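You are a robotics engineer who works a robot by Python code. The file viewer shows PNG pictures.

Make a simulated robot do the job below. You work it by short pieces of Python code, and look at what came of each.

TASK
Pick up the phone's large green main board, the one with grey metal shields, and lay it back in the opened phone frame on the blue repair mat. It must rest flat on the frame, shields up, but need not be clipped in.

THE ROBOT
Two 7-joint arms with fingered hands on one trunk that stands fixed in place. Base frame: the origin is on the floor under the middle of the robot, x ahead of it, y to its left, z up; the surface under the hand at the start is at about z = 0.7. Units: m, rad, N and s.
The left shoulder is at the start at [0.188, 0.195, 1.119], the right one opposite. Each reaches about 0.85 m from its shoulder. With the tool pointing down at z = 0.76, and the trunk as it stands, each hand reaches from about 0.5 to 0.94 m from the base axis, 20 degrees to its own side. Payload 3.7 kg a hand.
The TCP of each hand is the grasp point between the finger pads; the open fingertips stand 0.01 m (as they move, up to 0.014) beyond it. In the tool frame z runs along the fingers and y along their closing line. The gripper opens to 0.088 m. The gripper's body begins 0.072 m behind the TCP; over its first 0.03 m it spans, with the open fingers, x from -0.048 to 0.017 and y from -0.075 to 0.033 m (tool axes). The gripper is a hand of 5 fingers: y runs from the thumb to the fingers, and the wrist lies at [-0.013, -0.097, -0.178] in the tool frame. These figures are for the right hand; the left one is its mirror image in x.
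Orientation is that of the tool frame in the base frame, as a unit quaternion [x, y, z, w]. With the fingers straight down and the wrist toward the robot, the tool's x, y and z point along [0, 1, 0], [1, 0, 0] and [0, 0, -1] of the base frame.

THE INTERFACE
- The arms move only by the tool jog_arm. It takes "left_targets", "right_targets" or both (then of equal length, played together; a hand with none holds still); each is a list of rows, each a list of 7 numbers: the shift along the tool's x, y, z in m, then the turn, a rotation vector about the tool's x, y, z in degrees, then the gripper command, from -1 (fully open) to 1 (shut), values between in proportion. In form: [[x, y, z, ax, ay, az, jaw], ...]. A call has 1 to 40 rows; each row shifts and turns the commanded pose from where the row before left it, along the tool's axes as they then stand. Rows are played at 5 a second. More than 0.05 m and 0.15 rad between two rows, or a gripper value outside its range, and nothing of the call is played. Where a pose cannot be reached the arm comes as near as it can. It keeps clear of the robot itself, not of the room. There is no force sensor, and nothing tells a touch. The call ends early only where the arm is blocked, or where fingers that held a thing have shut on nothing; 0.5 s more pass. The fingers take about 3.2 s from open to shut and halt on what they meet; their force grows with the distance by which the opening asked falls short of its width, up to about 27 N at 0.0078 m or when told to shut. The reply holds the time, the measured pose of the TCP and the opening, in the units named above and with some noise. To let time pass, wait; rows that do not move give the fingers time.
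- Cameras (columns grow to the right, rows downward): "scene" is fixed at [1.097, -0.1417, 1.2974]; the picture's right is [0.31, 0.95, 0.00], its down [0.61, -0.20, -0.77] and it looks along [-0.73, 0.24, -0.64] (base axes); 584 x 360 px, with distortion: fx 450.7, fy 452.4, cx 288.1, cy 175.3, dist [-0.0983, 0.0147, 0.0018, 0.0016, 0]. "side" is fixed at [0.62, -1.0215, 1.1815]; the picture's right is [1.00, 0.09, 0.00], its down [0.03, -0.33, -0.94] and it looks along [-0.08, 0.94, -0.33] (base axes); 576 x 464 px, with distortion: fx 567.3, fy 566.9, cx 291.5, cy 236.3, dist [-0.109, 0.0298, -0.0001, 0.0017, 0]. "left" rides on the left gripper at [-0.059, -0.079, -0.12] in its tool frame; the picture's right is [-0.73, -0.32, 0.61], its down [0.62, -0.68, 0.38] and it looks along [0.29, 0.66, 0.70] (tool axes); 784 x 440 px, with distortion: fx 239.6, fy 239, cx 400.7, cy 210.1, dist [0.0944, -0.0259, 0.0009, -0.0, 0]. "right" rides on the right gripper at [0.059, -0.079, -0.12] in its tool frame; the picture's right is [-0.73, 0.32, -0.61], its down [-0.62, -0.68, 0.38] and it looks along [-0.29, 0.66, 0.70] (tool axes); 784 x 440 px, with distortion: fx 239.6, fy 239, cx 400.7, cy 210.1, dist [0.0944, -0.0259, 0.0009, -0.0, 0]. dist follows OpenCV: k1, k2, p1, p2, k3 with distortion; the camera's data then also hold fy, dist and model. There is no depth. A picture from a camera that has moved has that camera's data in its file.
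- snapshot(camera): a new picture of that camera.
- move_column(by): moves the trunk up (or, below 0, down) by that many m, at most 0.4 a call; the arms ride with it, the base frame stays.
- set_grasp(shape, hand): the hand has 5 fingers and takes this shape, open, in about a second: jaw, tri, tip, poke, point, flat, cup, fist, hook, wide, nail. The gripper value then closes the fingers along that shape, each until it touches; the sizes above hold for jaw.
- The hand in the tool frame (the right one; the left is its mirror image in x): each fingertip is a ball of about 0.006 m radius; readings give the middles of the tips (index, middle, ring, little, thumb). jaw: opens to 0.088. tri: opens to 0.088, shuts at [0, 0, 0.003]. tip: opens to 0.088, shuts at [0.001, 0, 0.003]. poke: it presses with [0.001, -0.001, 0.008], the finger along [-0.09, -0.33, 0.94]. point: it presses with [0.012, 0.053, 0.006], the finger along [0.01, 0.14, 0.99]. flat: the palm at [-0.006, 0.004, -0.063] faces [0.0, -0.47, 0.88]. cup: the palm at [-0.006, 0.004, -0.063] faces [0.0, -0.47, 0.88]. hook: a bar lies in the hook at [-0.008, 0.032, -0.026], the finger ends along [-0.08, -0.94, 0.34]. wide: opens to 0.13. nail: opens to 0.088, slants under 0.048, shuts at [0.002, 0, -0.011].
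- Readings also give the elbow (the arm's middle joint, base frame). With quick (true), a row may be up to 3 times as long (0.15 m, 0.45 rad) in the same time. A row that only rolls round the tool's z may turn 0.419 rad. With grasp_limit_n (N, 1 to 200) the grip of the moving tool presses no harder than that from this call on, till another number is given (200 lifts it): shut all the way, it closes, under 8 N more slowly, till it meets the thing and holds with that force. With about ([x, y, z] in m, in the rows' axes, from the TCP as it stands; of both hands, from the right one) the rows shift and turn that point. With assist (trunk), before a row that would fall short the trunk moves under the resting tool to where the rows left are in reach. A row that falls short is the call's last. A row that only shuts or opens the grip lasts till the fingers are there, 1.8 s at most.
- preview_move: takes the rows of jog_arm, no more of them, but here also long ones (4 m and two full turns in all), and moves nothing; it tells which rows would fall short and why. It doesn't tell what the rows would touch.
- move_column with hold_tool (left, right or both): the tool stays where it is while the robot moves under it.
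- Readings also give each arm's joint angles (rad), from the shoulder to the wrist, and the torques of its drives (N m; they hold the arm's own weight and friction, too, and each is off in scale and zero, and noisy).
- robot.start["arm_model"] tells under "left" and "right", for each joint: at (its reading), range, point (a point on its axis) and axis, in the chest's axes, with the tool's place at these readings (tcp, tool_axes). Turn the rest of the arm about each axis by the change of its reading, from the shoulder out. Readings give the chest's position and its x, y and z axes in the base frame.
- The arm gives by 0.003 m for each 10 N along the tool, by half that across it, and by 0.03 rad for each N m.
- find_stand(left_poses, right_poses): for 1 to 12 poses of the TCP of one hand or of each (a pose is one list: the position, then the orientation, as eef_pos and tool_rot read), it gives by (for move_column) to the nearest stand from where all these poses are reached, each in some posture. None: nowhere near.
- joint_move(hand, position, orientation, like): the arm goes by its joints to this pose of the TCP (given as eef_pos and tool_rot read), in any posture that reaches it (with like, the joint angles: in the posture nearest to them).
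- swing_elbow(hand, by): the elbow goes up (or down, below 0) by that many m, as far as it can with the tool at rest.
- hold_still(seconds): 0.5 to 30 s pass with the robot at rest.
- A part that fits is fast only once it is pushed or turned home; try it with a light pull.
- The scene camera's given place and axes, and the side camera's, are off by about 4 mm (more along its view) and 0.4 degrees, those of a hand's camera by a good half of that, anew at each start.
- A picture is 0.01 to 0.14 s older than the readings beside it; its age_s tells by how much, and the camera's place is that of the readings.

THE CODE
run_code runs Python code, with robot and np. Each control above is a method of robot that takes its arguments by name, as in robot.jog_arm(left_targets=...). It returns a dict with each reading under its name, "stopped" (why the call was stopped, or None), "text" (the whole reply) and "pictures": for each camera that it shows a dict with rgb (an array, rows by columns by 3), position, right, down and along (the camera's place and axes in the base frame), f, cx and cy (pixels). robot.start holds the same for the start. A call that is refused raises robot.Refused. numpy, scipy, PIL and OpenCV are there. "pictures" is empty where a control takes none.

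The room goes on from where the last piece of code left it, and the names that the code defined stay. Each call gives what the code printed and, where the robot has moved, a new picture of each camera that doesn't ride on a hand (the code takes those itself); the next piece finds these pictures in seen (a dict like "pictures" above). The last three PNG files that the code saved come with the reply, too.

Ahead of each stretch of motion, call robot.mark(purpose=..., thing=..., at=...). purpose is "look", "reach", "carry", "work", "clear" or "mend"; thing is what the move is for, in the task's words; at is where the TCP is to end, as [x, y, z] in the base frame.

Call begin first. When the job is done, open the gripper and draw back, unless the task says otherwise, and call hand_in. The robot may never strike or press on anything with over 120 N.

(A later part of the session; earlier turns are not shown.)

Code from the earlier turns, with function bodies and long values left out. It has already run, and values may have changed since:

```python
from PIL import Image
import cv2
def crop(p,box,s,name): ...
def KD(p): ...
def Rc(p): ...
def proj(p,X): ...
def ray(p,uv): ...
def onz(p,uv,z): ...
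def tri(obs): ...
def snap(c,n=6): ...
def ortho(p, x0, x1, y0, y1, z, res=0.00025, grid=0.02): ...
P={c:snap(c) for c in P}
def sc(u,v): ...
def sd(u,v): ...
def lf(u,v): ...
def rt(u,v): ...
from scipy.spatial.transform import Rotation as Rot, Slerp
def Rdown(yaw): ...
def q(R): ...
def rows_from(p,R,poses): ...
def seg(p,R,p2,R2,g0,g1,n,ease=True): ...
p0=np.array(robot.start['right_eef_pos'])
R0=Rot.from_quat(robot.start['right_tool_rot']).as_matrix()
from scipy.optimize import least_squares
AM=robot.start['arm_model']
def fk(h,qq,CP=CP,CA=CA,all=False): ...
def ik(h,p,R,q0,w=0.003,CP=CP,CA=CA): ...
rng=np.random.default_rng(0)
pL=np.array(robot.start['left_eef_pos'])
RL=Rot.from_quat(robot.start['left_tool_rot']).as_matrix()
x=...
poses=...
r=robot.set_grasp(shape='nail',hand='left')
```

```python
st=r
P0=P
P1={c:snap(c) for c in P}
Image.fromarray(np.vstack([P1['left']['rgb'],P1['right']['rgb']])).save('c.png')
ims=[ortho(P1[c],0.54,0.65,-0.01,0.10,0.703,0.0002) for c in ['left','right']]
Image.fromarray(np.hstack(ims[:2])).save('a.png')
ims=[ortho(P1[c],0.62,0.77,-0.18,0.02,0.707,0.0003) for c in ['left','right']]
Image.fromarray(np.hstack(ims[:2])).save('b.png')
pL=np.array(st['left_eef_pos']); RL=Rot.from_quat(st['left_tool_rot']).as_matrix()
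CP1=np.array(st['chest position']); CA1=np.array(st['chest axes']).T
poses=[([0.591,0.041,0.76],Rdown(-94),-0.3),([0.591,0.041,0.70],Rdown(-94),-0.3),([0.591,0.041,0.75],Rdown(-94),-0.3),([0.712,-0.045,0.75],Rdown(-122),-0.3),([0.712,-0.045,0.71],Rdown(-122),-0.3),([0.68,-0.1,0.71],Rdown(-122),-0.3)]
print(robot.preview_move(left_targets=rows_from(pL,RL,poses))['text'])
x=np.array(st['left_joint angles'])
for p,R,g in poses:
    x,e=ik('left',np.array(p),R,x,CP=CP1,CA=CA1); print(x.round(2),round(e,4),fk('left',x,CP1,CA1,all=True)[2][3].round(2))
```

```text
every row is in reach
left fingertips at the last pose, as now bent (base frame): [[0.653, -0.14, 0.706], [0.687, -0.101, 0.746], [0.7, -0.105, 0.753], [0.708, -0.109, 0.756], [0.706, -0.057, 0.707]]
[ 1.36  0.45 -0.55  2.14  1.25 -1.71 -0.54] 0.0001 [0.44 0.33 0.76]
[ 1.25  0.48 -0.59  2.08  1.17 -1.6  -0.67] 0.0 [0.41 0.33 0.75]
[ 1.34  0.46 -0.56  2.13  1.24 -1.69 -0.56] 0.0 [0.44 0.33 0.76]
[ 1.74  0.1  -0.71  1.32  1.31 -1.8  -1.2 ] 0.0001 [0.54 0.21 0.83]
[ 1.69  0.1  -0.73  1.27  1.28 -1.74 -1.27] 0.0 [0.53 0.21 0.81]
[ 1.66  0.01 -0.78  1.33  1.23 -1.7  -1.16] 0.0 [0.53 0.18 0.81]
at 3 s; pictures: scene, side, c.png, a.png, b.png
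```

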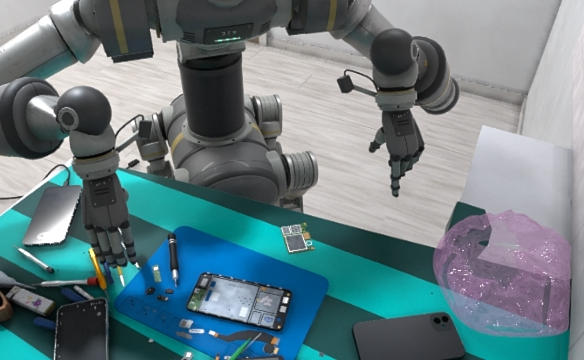

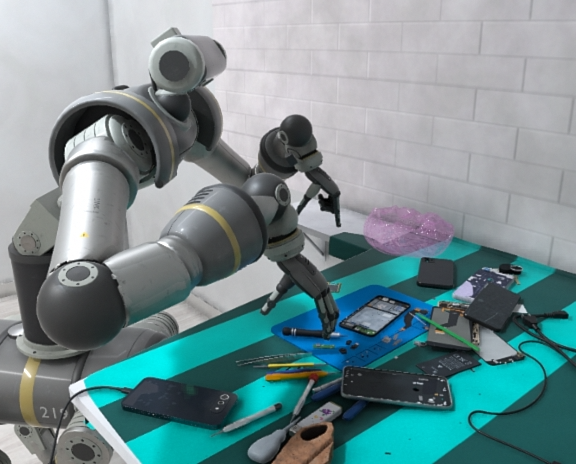

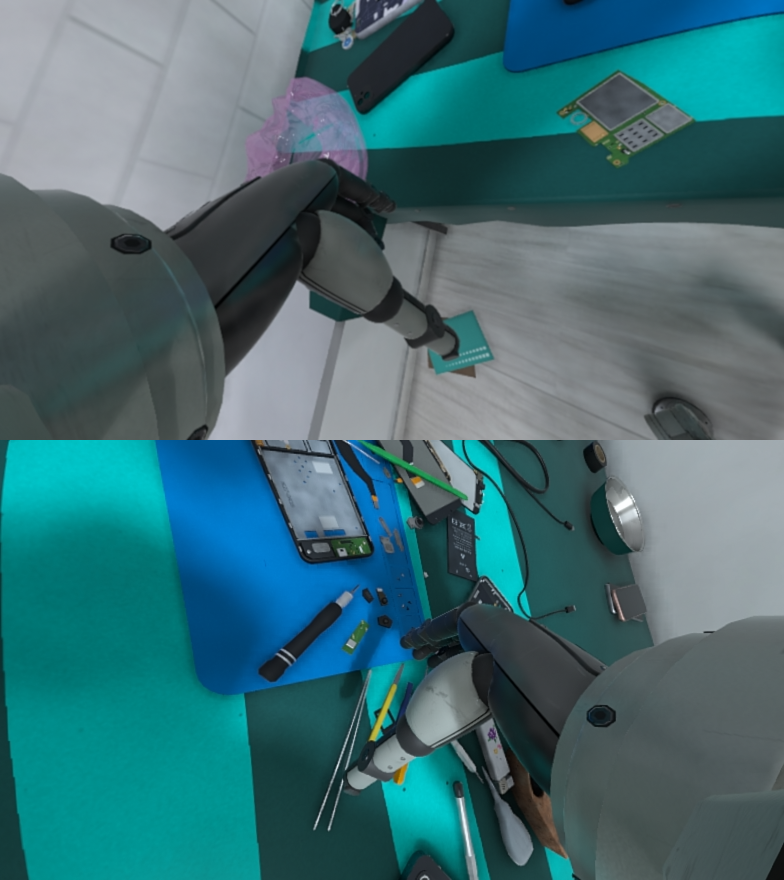

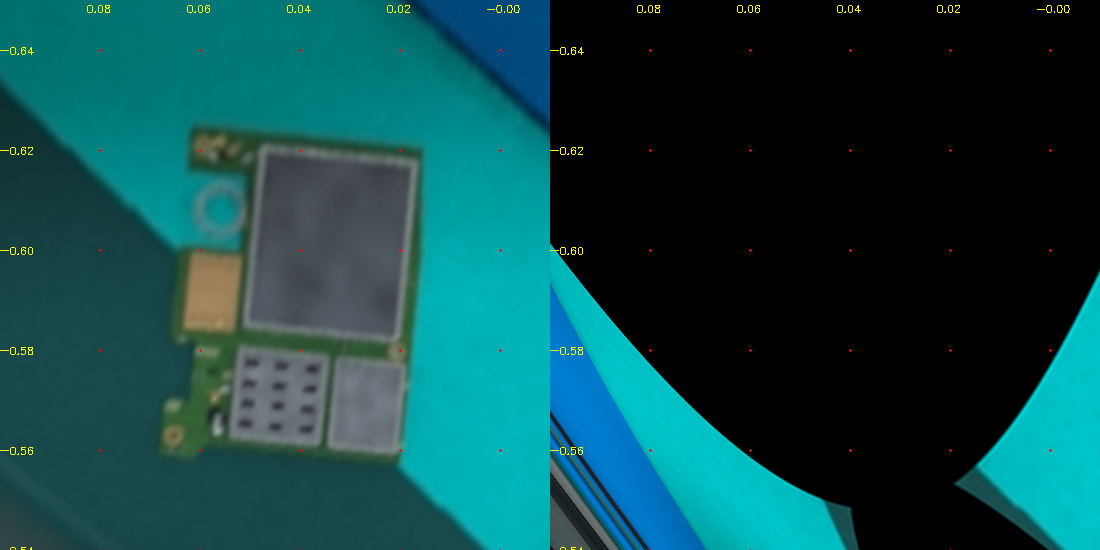

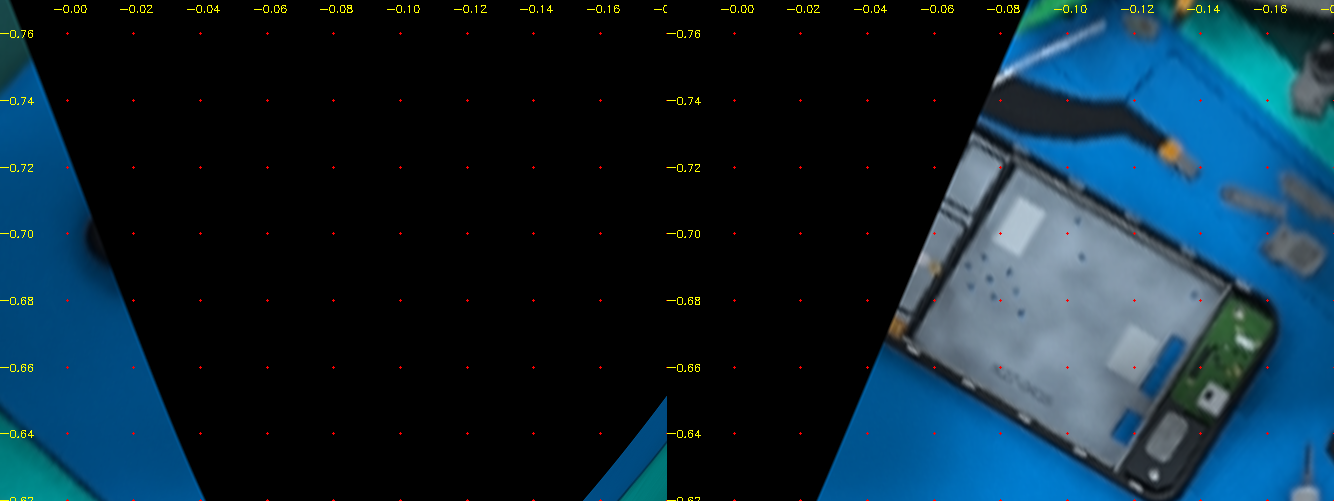

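```python
print('shelf corner',tri([(P0['scene'],(483,125)),(P0['side'],(262,210))]))
print('table corner',tri([(P0['scene'],(458,202)),(P0['side'],(331,236))]))
for uv in [(437,248),(350,225),(250,199),(85,160),(458,202)]: print(uv,onz(P0['scene'],uv,0.70).round(3))
for uv in [(483,125),(548,143),(458,202)]: print('shelf',uv,onz(P0['scene'],uv,0.69).round(3))
print('bag',tri([(P0['scene'],(510,260)),(P0['side'],(410,230))]))
crop(P1['right'],(240,0,400,135),7,'a.png')
crop(P1['left'],(545,55,705,175),7,'b.png')
```

```text
shelf corner (array([0.38749016, 0.58725991, 0.7001422 ]), [array([ 0. , -0.4]), array([0.2, 0.3])])
table corner (array([0.59852895, 0.3699878 , 0.69922653]), [array([ 0. , -0.8]), array([0.4, 0.4])])
(437, 248) [0.689 0.265 0.7  ]
(350, 225) [0.591 0.142 0.7  ]
(250, 199) [ 0.467 -0.014  0.7  ]
(85, 160) [ 0.234 -0.329  0.7  ]
(458, 202) [0.601 0.368 0.7  ]
shelf (483, 125) [0.377 0.598 0.69 ]
shelf (548, 143) [0.488 0.705 0.69 ]
shelf (458, 202) [0.593 0.377 0.69 ]
bag (array([0.78758167, 0.3272282 , 0.74313966]), [array([-0.1,  5.1]), array([-2.2, -2.4])])
at 3 s; pictures: a.png, b.png
```

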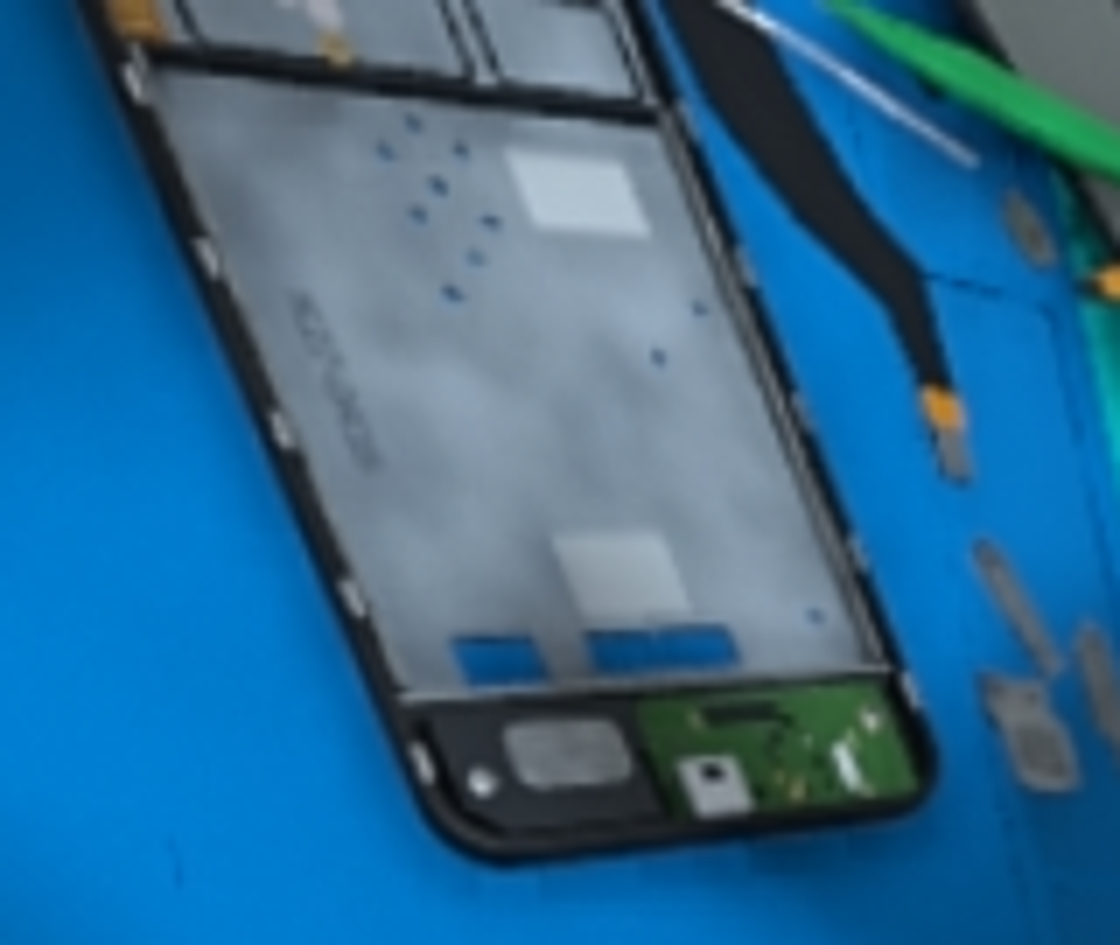

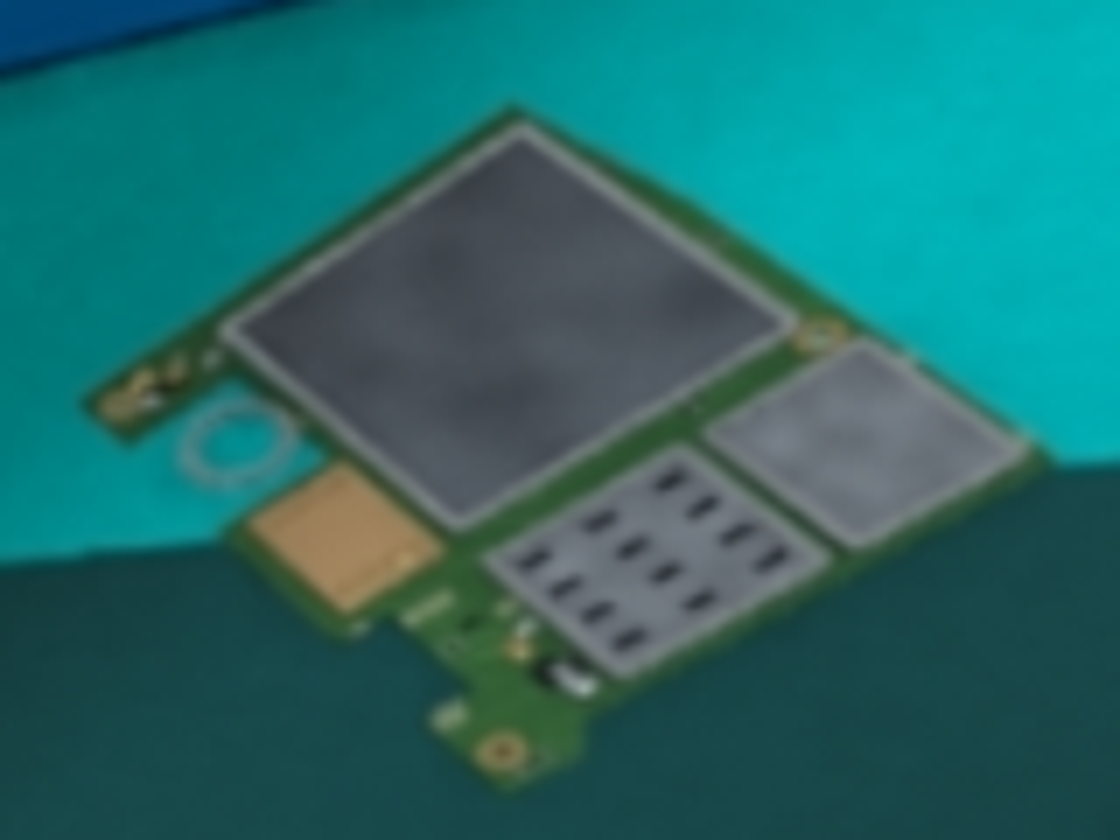

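```python
cmd={'p':pL.copy(),'R':RL.copy(),'g':-1.0}
def brief(r):
    R=Rot.from_quat(r['left_tool_rot']).as_matrix(); p=np.array(r['left_eef_pos']); t=np.array(r['left_fingertips'])
    print('stopped',r['stopped'],'t',r['clock'],'p',p,'cmd',cmd['p'].round(4),'roterr',np.degrees(Rot.from_matrix(cmd['R'].T@R).as_rotvec()).round(2),'gap',r['left_finger_gap'])
    print('  tips',t[0],t[4],'world',(p+R@t[0]).round(4),(p+R@t[4]).round(4))
    print('  q',r['left_joint angles'],'tau',r['left_joint torques'],'elbow',r['left_elbow'],'right',r['right_eef_pos'],'chest',r['chest position'])
LOG=[]
def play(poses,**kw):
    global st
    rows=rows_from(cmd['p'],cmd['R'],poses)
    st=robot.jog_arm(left_targets=rows,**kw); LOG.append(st)
    cmd.update(p=np.array(poses[-1][0]),R=poses[-1][1],g=poses[-1][2]); brief(st); return st
def go(p,R,g,n,ease=True,**kw): return play(seg(cmd['p'],cmd['R'],np.array(p),R,cmd['g'],g,n,ease),**kw)
def G(w): return 1-2*w/0.088
path=seg(cmd['p'],cmd['R'],np.array([0.591,0.041,0.74]),Rdown(-94),-1,G(0.062),16)
print(robot.preview_move(left_targets=rows_from(cmd['p'],cmd['R'],path))['text'])
robot.mark(purpose='reach',thing='green main board',at=[0.591,0.041,0.74])
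play(path[:8]); L2=snap('left')
if st['stopped'] is None and st['right_eef_pos'][2]>0.76:
    play(path[8:]); L3=snap('left')
    Image.fromarray(np.vstack([L2['rgb'],L3['rgb']])).save('c.png')
print(st['text'])
```

```text
every row is in reach
left fingertips at the last pose, as now bent (base frame): [[0.587, -0.006, 0.737], [0.599, 0.044, 0.777], [0.612, 0.046, 0.784], [0.621, 0.046, 0.787], [0.594, 0.092, 0.738]]
stopped None t 4.8 p [0.5804 0.1241 0.7663] cmd [0.5802 0.1244 0.767 ] roterr [0.57 0.09 0.16] gap 0.0744
  tips [-0.0003  0.0393  0.0041] [-0.001  -0.0378  0.0043] world [0.606  0.0954 0.7573] [0.5538 0.1513 0.7668]
  q [1.337, 0.836, -0.579, 2.395, 1.063, -1.546, 0.283] tau [7.68, 6.6, 5.11, 3.66, 0.04, 0.27, -0.1] elbow [0.4011, 0.4305, 0.8236] right [0.5551, -0.2339, 0.7673] chest [0.2494, 0.0007, 1.026]
stopped None t 7.0 p [0.5907 0.0415 0.738 ] cmd [0.591 0.041 0.74 ] roterr [-0.   -0.11  0.24] gap 0.0645
  tips [-0.0004  0.0308 -0.0011] [-0.0004 -0.0328 -0.0014] world [0.588  0.0108 0.7391] [0.5927 0.0742 0.7394]
  q [1.463, 0.62, -0.77, 2.117, 1.33, -1.466, -0.527] tau [10.19, 2.88, 5.12, 4.37, 0.25, 0.36, -0.13] elbow [0.448, 0.3719, 0.8008] right [0.5551, -0.2339, 0.7673] chest [0.2494, 0.0007, 1.026]
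clock: 7.0
left_eef_pos: [0.5907, 0.0415, 0.738]
left_tool_rot: [0.999, -0.037, -0.001, 0.0]
left_finger_gap: 0.0645
left_shape: nail
left_fingertips: [[-0.0004, 0.0308, -0.0011], [0.0073, -0.0026, -0.0407], [0.0211, -0.0061, -0.0484], [0.0304, -0.007, -0.0532], [-0.0004, -0.0328, -0.0014]]
left_joint angles: [1.463, 0.62, -0.77, 2.117, 1.33, -1.466, -0.527]
left_joint torques: [10.19, 2.88, 5.12, 4.37, 0.25, 0.36, -0.13]
left_elbow: [0.448, 0.3719, 0.8008]
right_eef_pos: [0.5551, -0.2339, 0.7673]
right_tool_rot: [0.7, 0.7, -0.101, -0.098]
right_finger_gap: 0.0877
right_shape: jaw
right_fingertips: [[0.0052, 0.0494, 0.002], [-0.0089, 0.0499, 0.0026], [-0.0231, 0.0505, -0.0001], [-0.0364, 0.0482, -0.0158], [0.0003, -0.0499, 0.0018]]
right_joint angles: [1.349, 1.23, -0.634, 2.505, -2.131, 1.592, -2.075]
right_joint torques: [5.76, 8.13, 5.37, 0.08, -0.3, -0.27, -0.01]
right_elbow: [0.3498, -0.5028, 0.9152]
left joints allow a turn about the tool's z of: [2.967, -1.571]
trunk travel left (down, up): [-0.044, 0.372]
chest position: [0.2494, 0.0007, 1.026]
chest axes: [[0.6846, 0.0, -0.7289], [0.0, 1.0, 0.0], [0.7289, 0.0, 0.6846]]
at 7 s; pictures: scene, side, c.png
```

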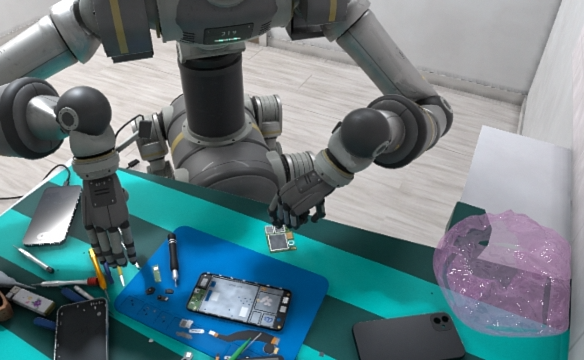

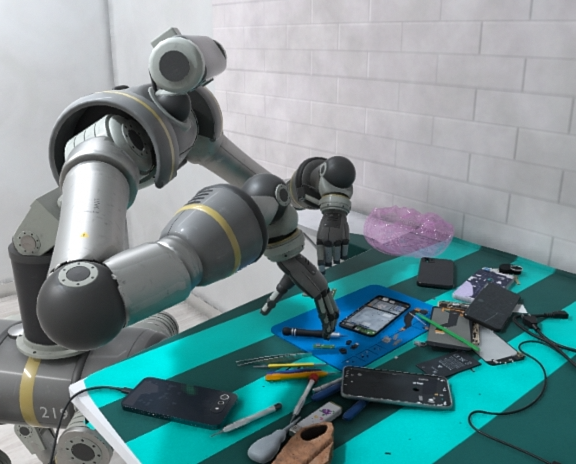

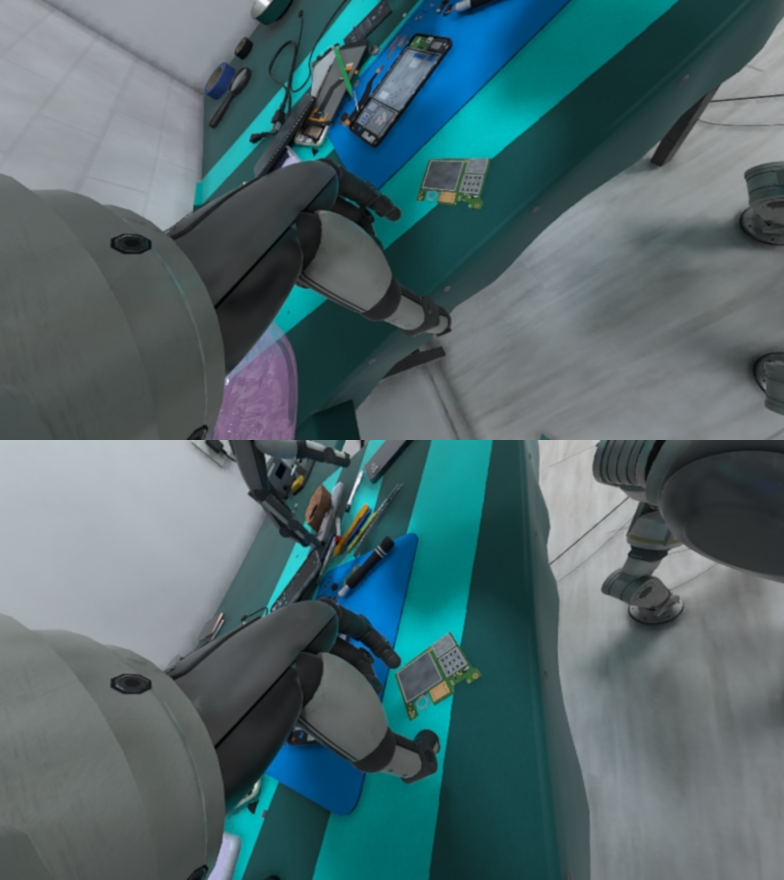

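```python
S3=snap('scene'); L3b=snap('left')
ims=[ortho(p,0.52,0.65,-0.04,0.09,0.703,0.0003) for p in [P1['scene'],S3,P1['left'],L2,L3,L3b]]
Image.fromarray(np.vstack([np.hstack(ims[:3]),np.hstack(ims[3:])])).save('a.png')
crop(L3b,(350,160,510,360),5,'b.png')
crop(L2,(320,20,500,220),5,'c.png')
```

```text
at 7 s; pictures: a.png, b.png, c.png
```

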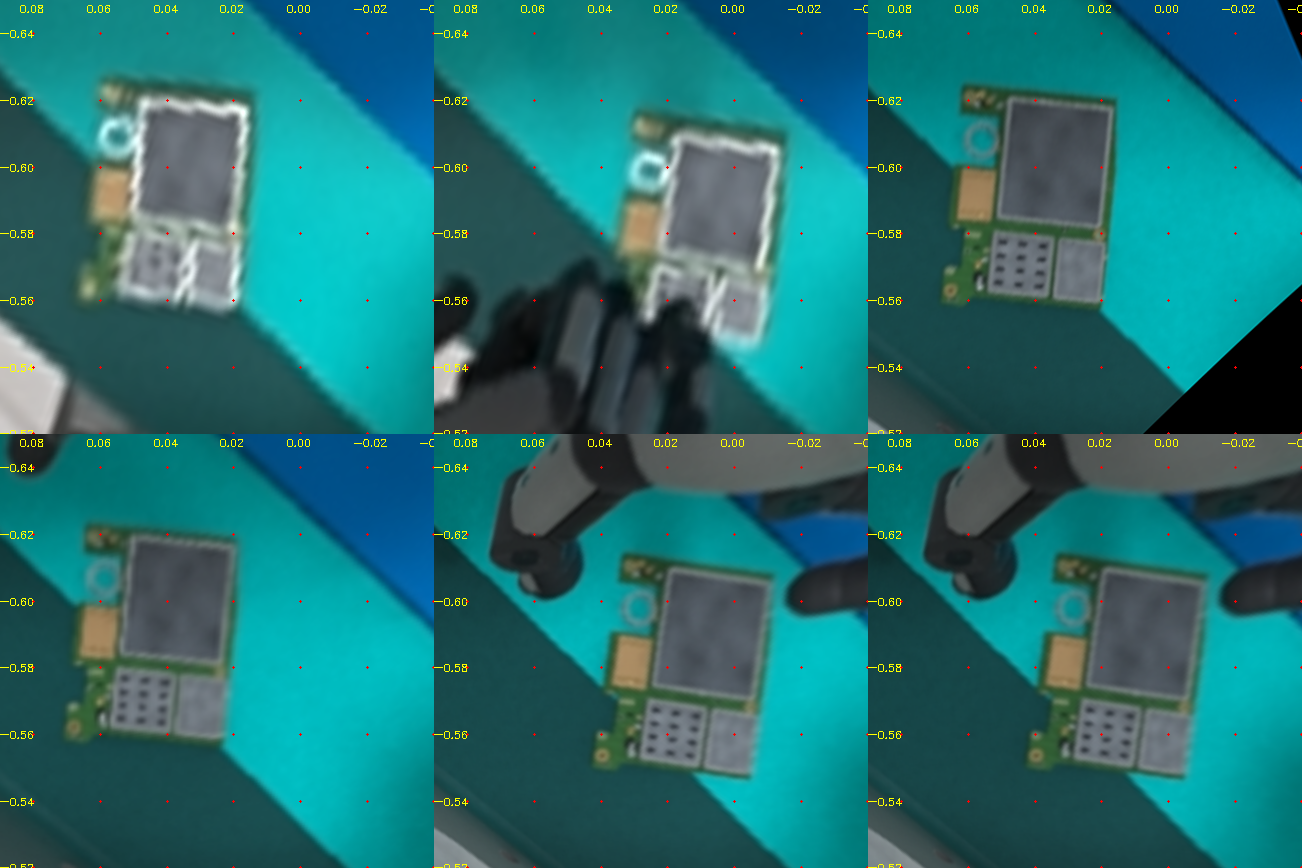

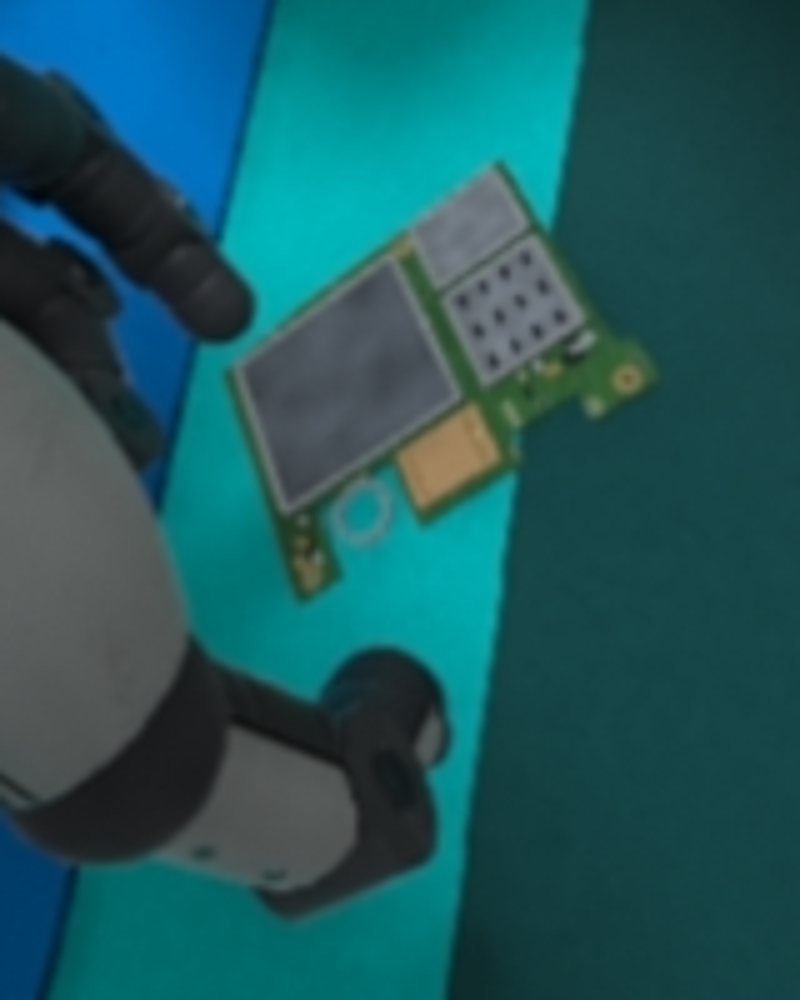

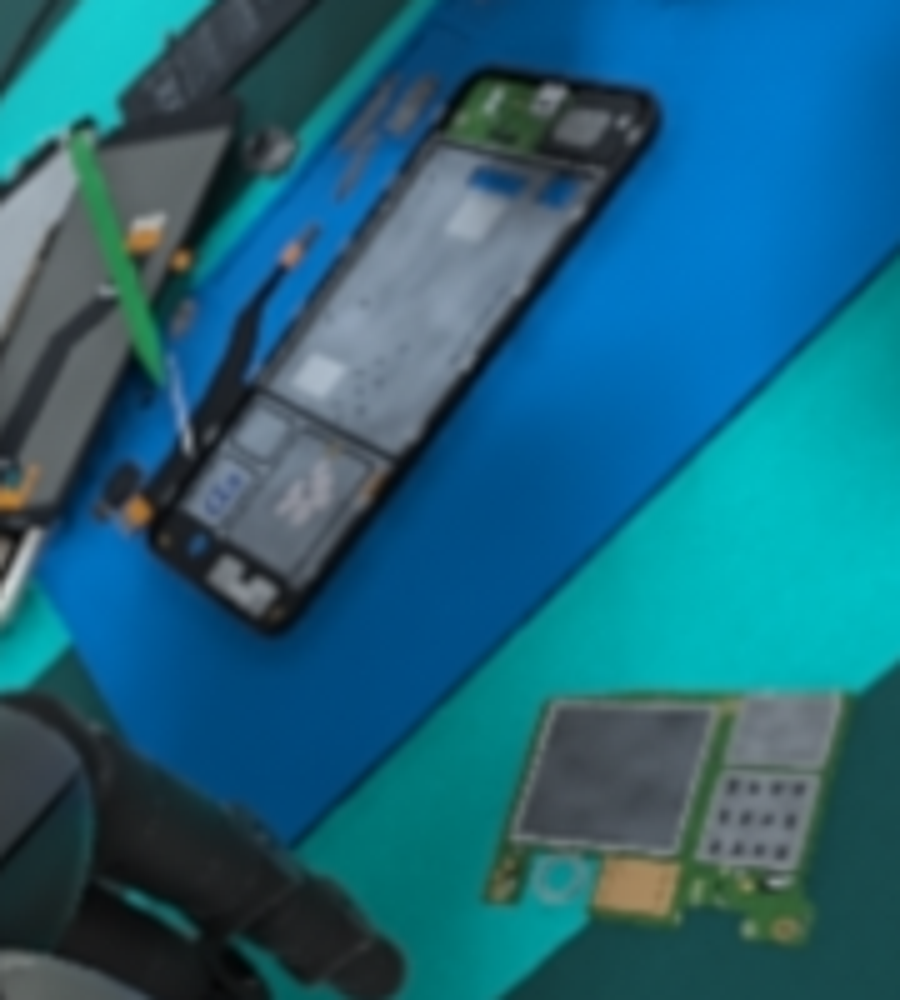

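```python
def patch(p,c,yaw,hw,hh,z,res=0.0003):
    # object-aligned patch; col axis = e1 (yaw), row axis = -e2
    a=np.radians(yaw); e1=np.array([np.cos(a),np.sin(a),0]); e2=np.array([-np.sin(a),np.cos(a),0])
    us=np.arange(-hw,hw,res); vs=np.arange(hh,-hh,-res); U,V=np.meshgrid(us,vs)
    X=np.array([c[0],c[1],z])+U[...,None]*e1+V[...,None]*e2
    uv=proj(p,X).astype(np.float32)
    return cv2.remap(p['rgb'],uv[...,0],uv[...,1],cv2.INTER_CUBIC),(lambda col,row: np.array([c[0],c[1],z])+(-hw+col*res)*e1+(hh-row*res)*e2)
def feat(im): return cv2.GaussianBlur(np.minimum(im[...,0],190).astype(np.float32),(0,0),2.5)
def match(ref,im,mode=cv2.MOTION_AFFINE):
    a,b=feat(ref),feat(im); m=25
    r=cv2.matchTemplate(b,a[m:-m,m:-m],cv2.TM_CCOEFF_NORMED); _,_,_,loc=cv2.minMaxLoc(r)
    W=np.array([[1,0,loc[0]],[0,1,loc[1]]],np.float32)
    cc,W=cv2.findTransformECC(a[m:-m,m:-m],b,W,mode,(3,200,1e-6),None,1)
    return cc,(lambda col,row: W@np.array([col-m,row-m,1]))
views={'sc0':P0['scene'],'sd0':P0['side'],'l0':P0['left'],'r0':P0['right'],'l1':P1['left'],'r1':P1['right'],'l2':L2,'l3':L3b,'sc3':S3}
mount={k:{'sc':0,'sd':1}.get(k[:2],2 if k[0]=='l' else 3) for k in views}
ref,refX=patch(views['l1'],(0.591,0.041),-4,0.044,0.036,0.703)
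kp=[(70,70),(225,70),(70,180),(225,180)]
OB=[]
for k in ['sc0','sd0','l0','r0','l1','l2','l3','sc3']:
    B=k in('l3','sc3')
    im,fX=patch(views[k],(0.581,0.013) if B else (0.591,0.041),-6.5 if B else -4,0.044,0.036,0.703)
    cc,w=match(ref,im,cv2.MOTION_AFFINE if k[0]!='s' else cv2.MOTION_EUCLIDEAN)
    Xs=[fX(*w(*a)) for a in kp]; print(k,round(cc,3),np.mean(Xs,0).round(4),np.linalg.norm(Xs[1]-Xs[0]).round(4),np.linalg.norm(Xs[2]-Xs[0]).round(4))
    for i,X in enumerate(Xs): OB.append((k,'B' if B else 'A',i,proj(views[k],X)))
reff,reffX=patch(views['r0'],(0.688,-0.083),-32,0.046,0.088,0.707)
kf=[(90,150),(220,150),(90,440),(220,440)]
fims=[]
for k in ['sc0','sd0','l0','r0','l2']:
    im,fX=patch(views[k],(0.689,-0.085),-32,0.046,0.088,0.707); fims.append(im)
    cc,w=match(reff,im)
    Xs=[fX(*w(*a)) for a in kf]; print('frame',k,round(cc,3),np.mean(Xs,0).round(4),np.linalg.norm(Xs[1]-Xs[0]).round(4),np.linalg.norm(Xs[2]-Xs[0]).round(4))
    for i,X in enumerate(Xs): OB.append((k,'F',i,proj(views[k],X)))
Image.fromarray(np.hstack(fims)).save('a.png')
def overlay_tips(p,r,box,s,name,extra=[]):
    im=np.array(Image.fromarray((255*(p['rgb']/255.)**0.6).astype(np.uint8)).crop(box).resize(((box[2]-box[0])*s,(box[3]-box[1])*s),Image.BICUBIC))
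    R=Rot.from_quat(r['left_tool_rot']).as_matrix()
    for i in (0,4):
        X=np.array(r['left_eef_pos'])+R@np.array(r['left_fingertips'][i]); uv=(proj(p,X)-box[:2]+.5)*s-.5
        rad=0.006*p['f']/((X-p['position'])@p['along'])*s
        cv2.circle(im,tuple(int(round(v)) for v in uv),int(rad),(255,0,0),1)
    for X in extra:
        uv=(proj(p,X)-box[:2]+.5)*s-.5; cv2.circle(im,tuple(int(round(v)) for v in uv),2,(255,255,0),-1)
    Image.fromarray(im).save(name)
overlay_tips(L3b,st,(350,180,490,350),6,'b.png')
overlay_tips(S3,st,(255,180,345,260),10,'c.png')
```

```text
sc0 0.86 [0.591  0.0384 0.703 ] 0.0465 0.033
sd0 0.871 [0.5918 0.0473 0.703 ] 0.0465 0.033
l0 0.985 [0.5912 0.0399 0.703 ] 0.0464 0.0329
r0 0.975 [0.59   0.0407 0.703 ] 0.0457 0.0321
l1 1.0 [0.5911 0.0395 0.703 ] 0.0465 0.033
l2 0.992 [0.5902 0.0424 0.703 ] 0.046 0.0329
l3 0.99 [0.5803 0.0127 0.703 ] 0.0459 0.0328
sc3 0.767 [0.5811 0.0097 0.703 ] 0.0465 0.033
frame sc0 0.935 [ 0.6915 -0.0889  0.707 ] 0.0398 0.0904
frame sd0 0.94 [ 0.6918 -0.0818  0.707 ] 0.0392 0.0876
frame l0 0.974 [ 0.6904 -0.087   0.707 ] 0.0395 0.0894
frame r0 1.0 [ 0.6882 -0.0837  0.707 ] 0.039 0.087
frame l2 0.932 [ 0.6891 -0.0839  0.707 ] 0.0384 0.0891
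at 7 s; pictures: a.png, b.png, c.png
```

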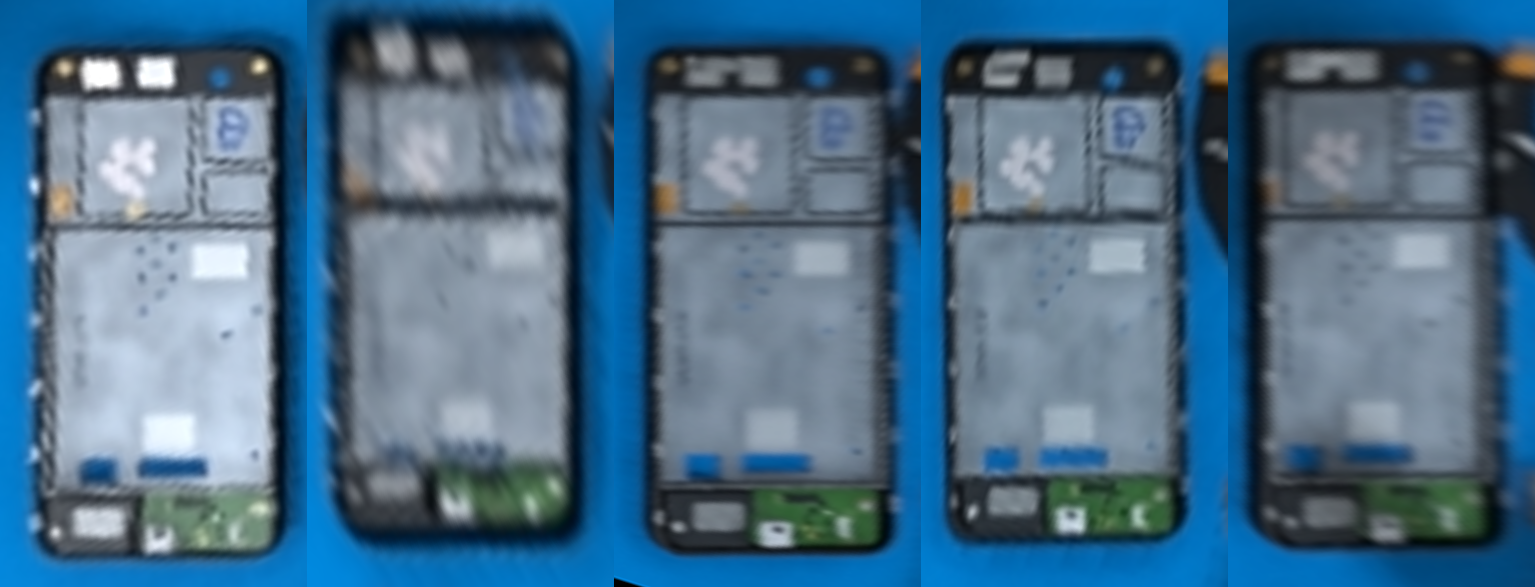

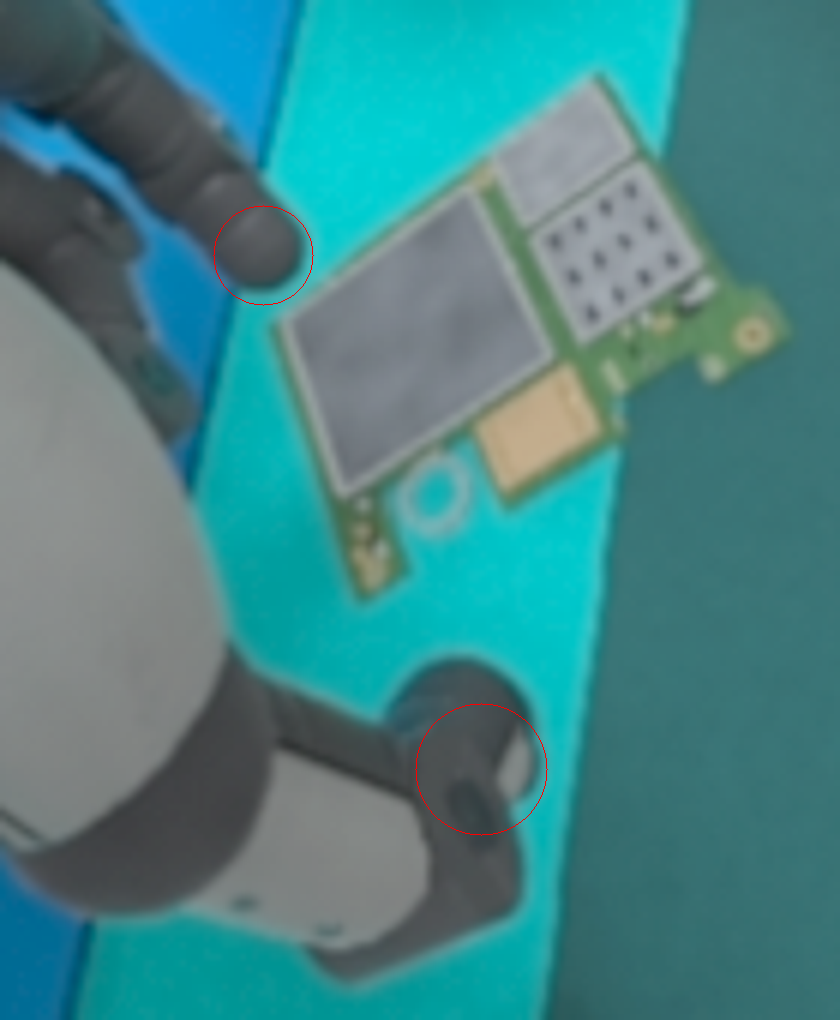

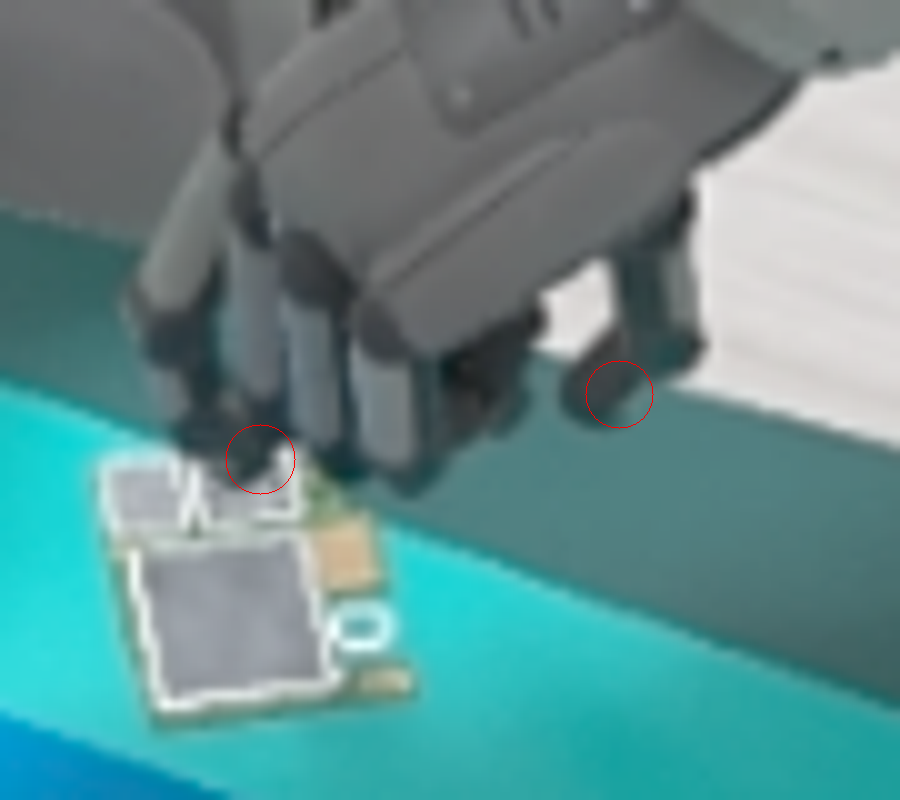

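```python
def corr(p,e):
    o=dict(p); R=Rc(p); o['position']=p['position']+R.T@e[:3]
    R2=Rot.from_rotvec(e[3:]).as_matrix().T@R; o['right'],o['down'],o['along']=R2; return o
def tipw(r,i): return np.array(r['left_eef_pos'])+Rot.from_quat(r['left_tool_rot']).as_matrix()@np.array(r['left_fingertips'][i])
def un(u,v,box,s): return np.array([box[0]+(u+.5)/s-.5,box[1]+(v+.5)/s-.5])
TIPS=[('l3',tipw(st,0),un(258,246,(350,180),6),1.5),('l3',tipw(st,4),un(461,732,(350,180),6),3),('sc3',tipw(st,0),un(244,457,(255,180),10),1),('sc3',tipw(st,4),un(598,394,(255,180),10),1)]
loc=np.array([[(c-147.5)*3e-4,-(r_-125)*3e-4,0] for c,r_ in kp]); locf=np.array([[(c-155)*3e-4,-(r_-295)*3e-4,0] for c,r_ in kf])
def Rz(a): return Rot.from_euler('z',a).as_matrix()
def bundle():
    keys=list(views)
    def cams(x): return {k:corr(corr(views[k],x[6*mount[k]:6*mount[k]+6]),x[38+6*i:44+6*i]) for i,k in enumerate(keys)}
    def f(x):
        C=cams(x); res=[]
        A,B,F=x[24:29],x[29:32],x[32:38]
        W={'A':A[:3]+(loc*(1+A[4]))@Rz(A[3]).T,'B':np.r_[B[:2],A[2]]+(loc*(1+A[4]))@Rz(B[2]).T,'F':F[:3]+(locf*[1+F[4],1+F[5],1])@Rz(F[3]).T}
        for k,o,i,uv in OB: res+=list((proj(C[k],W[o][i])-uv)/(0.3 if o!='F' else 0.5))
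        for k,X,uv,s in TIPS: res+=list((proj(C[k],X)-uv)/s)
        for m in range(4):
            s=1 if m<2 else .55; res+=list(x[6*m:6*m+3]/(0.003*s))+list(x[6*m+3:6*m+6]/(0.005*s))
        for i,k in enumerate(keys):
            s=1 if mount[k]>1 else 0.01; res+=list(x[38+6*i:41+6*i]/(0.0004*s))+list(x[41+6*i:44+6*i]/(0.002*s))
        return np.array(res)
    x0=np.zeros(38+6*len(keys)); x0[24:38]=[.591,.04,.703,-.07,0,.58,.012,-.11,.69,-.085,.707,-.56,0,0]
    r=least_squares(f,x0,x_scale=0.001); sd_=np.sqrt(np.diag(np.linalg.inv(r.jac.T@r.jac)))
    print('chi2',2*r.cost,len(r.fun)-len(x0)); print(r.x[:24].reshape(4,6).round(4)); print(r.x[24:38].round(4)); print(sd_[24:38].round(4))
    return r.x,cams(r.x)
np.set_printoptions(suppress=True,linewidth=150)
xb,C=bundle()
Image.fromarray(ortho(C['l3'],0.54,0.625,-0.025,0.055,xb[26]-0.001,0.0001,0.01)).save('a.png')
Image.fromarray(np.hstack([patch(C[k],xb[32:34],-32,0.044,0.085,xb[34],0.00025)[0] for k in ['sc0','sd0','l0','r0','r1','l2']])).save('b.png')
```

```text
chi2 45.009250332207365 98
[[ 0.0013 -0.0004  0.0047 -0.0018  0.0022 -0.002 ]
 [-0.0007  0.0011  0.0002 -0.0024 -0.0002 -0.0008]
 [ 0.0007  0.0003  0.0015 -0.0029 -0.0023  0.0005]
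 [ 0.0033  0.0005 -0.0023 -0.0008 -0.0001  0.0013]]
[ 0.5912  0.0418  0.7013 -0.0676 -0.007   0.5813  0.013  -0.1088  0.6908 -0.0849  0.7048 -0.5596  0.0099  0.025 ]
[0.0005 0.0006 0.001  0.0029 0.0035 0.0005 0.0006 0.005  0.0007 0.0008 0.001  0.0041 0.01   0.0041]
at 7 s; pictures: a.png
```

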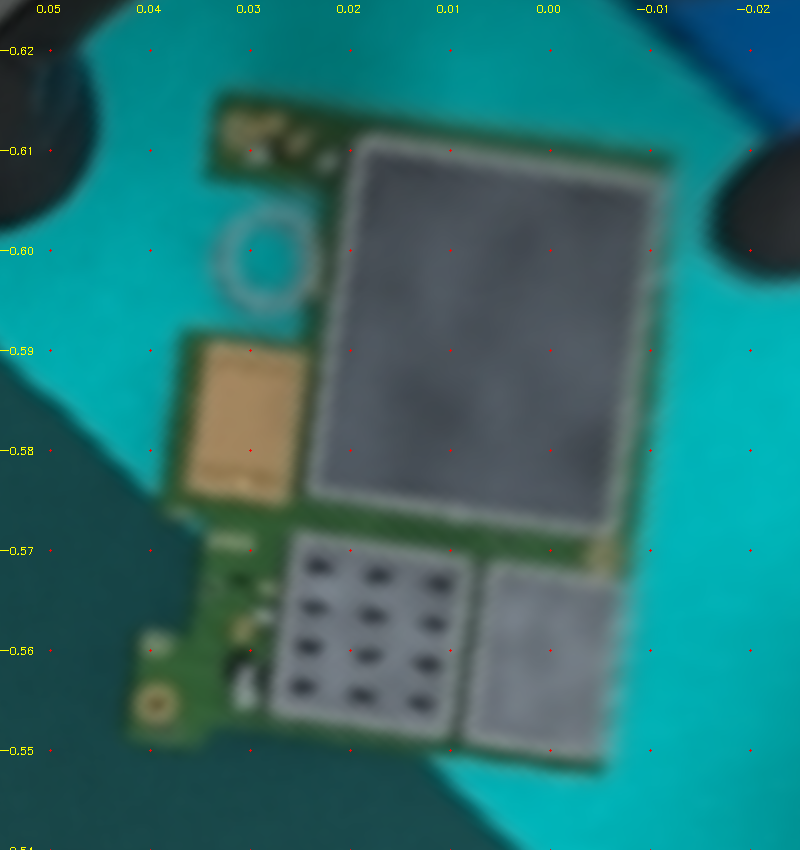

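```python
ims=[]
for k in ['sc0','sd0','l0','r0','r1','l2']:
    a=np.radians(-32); c=xb[32:34]+0.045*np.array([-np.sin(a),np.cos(a)])
    im=patch(C[k],c,-32,0.045,0.04,xb[34],0.0002)[0]; im=(255*(im/255.)**0.7).astype(np.uint8)
    for u in range(25,450,50):
        for v in range(0,400,50): cv2.circle(im,(u,v),1,(255,0,0),-1)
    ims.append(im); print(k,(Rz(a).T@(C[k]['position']-np.r_[c,xb[34]])).round(3))
Image.fromarray(np.vstack([np.hstack(ims[:3]),np.hstack(ims[3:])])).save('frame.png')
```

```text
sc0 [0.371 0.122 0.59 ]
sd0 [ 0.436 -0.877  0.476]
l0 [-0.302  0.043  0.39 ]
r0 [-0.14  -0.239  0.383]
r1 [-0.103 -0.216  0.203]
l2 [-0.28   0.041  0.192]
at 7 s; pictures: frame.png
```

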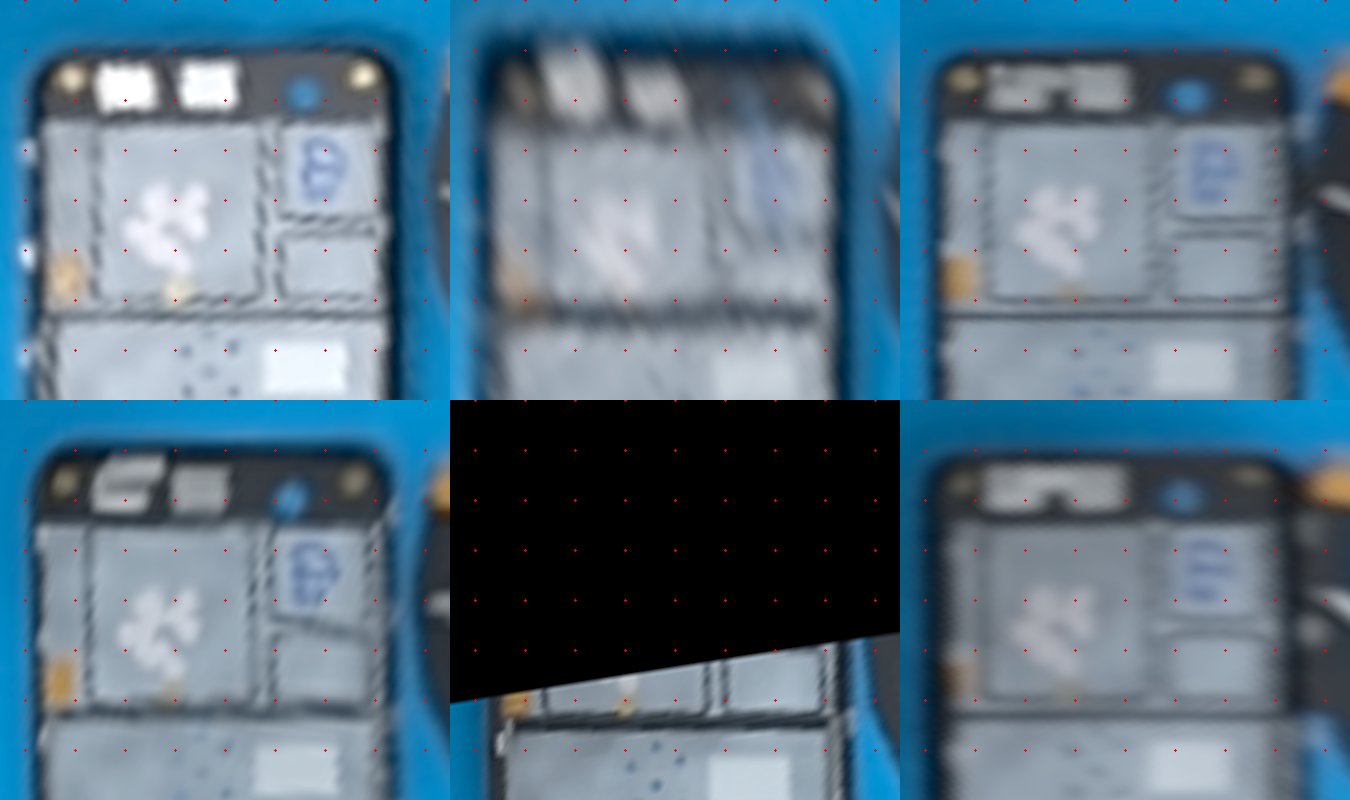

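```python
eL=xb[12:18]; eS=xb[0:6]; eD=xb[6:12]; eR=xb[18:24]
robot.mark(purpose='reach',thing='green main board',at=[0.581,0.014,0.703])
cmd['p']=np.array(st['left_eef_pos']); 
go([0.581,0.0148,0.714],Rdown(-96.2),G(0.058),6)
L4=corr(snap('left'),eL); S4=corr(snap('scene'),eS); D4=corr(snap('side'),eD)
def foot(r,z=0.6995): return [np.r_[tipw(r,i)[:2],z] for i in (0,4)]
overlay_tips(L4,st,(350,190,480,330),7,'b.png',foot(st))
overlay_tips(S4,st,(240,190,330,270),10,'c.png',foot(st))
```

```text
stopped None t 8.7 p [0.5808 0.0143 0.7145] cmd [0.581  0.0148 0.714 ] roterr [ 0.22 -0.24  0.34] gap 0.0585
  tips [-0.0003  0.034  -0.0041] [-0.0001 -0.0355 -0.0054] world [ 0.5766 -0.0195  0.7185] [0.5848 0.0496 0.72  ]
  q [1.44, 0.562, -0.838, 2.096, 1.258, -1.443, -0.541] tau [11.22, 2.33, 4.86, 4.37, 0.36, 0.2, -0.1] elbow [0.4471, 0.3526, 0.7833] right [0.5551, -0.2339, 0.7672] chest [0.2494, 0.0007, 1.026]
at 9 s; pictures: scene, side, b.png, c.png
```

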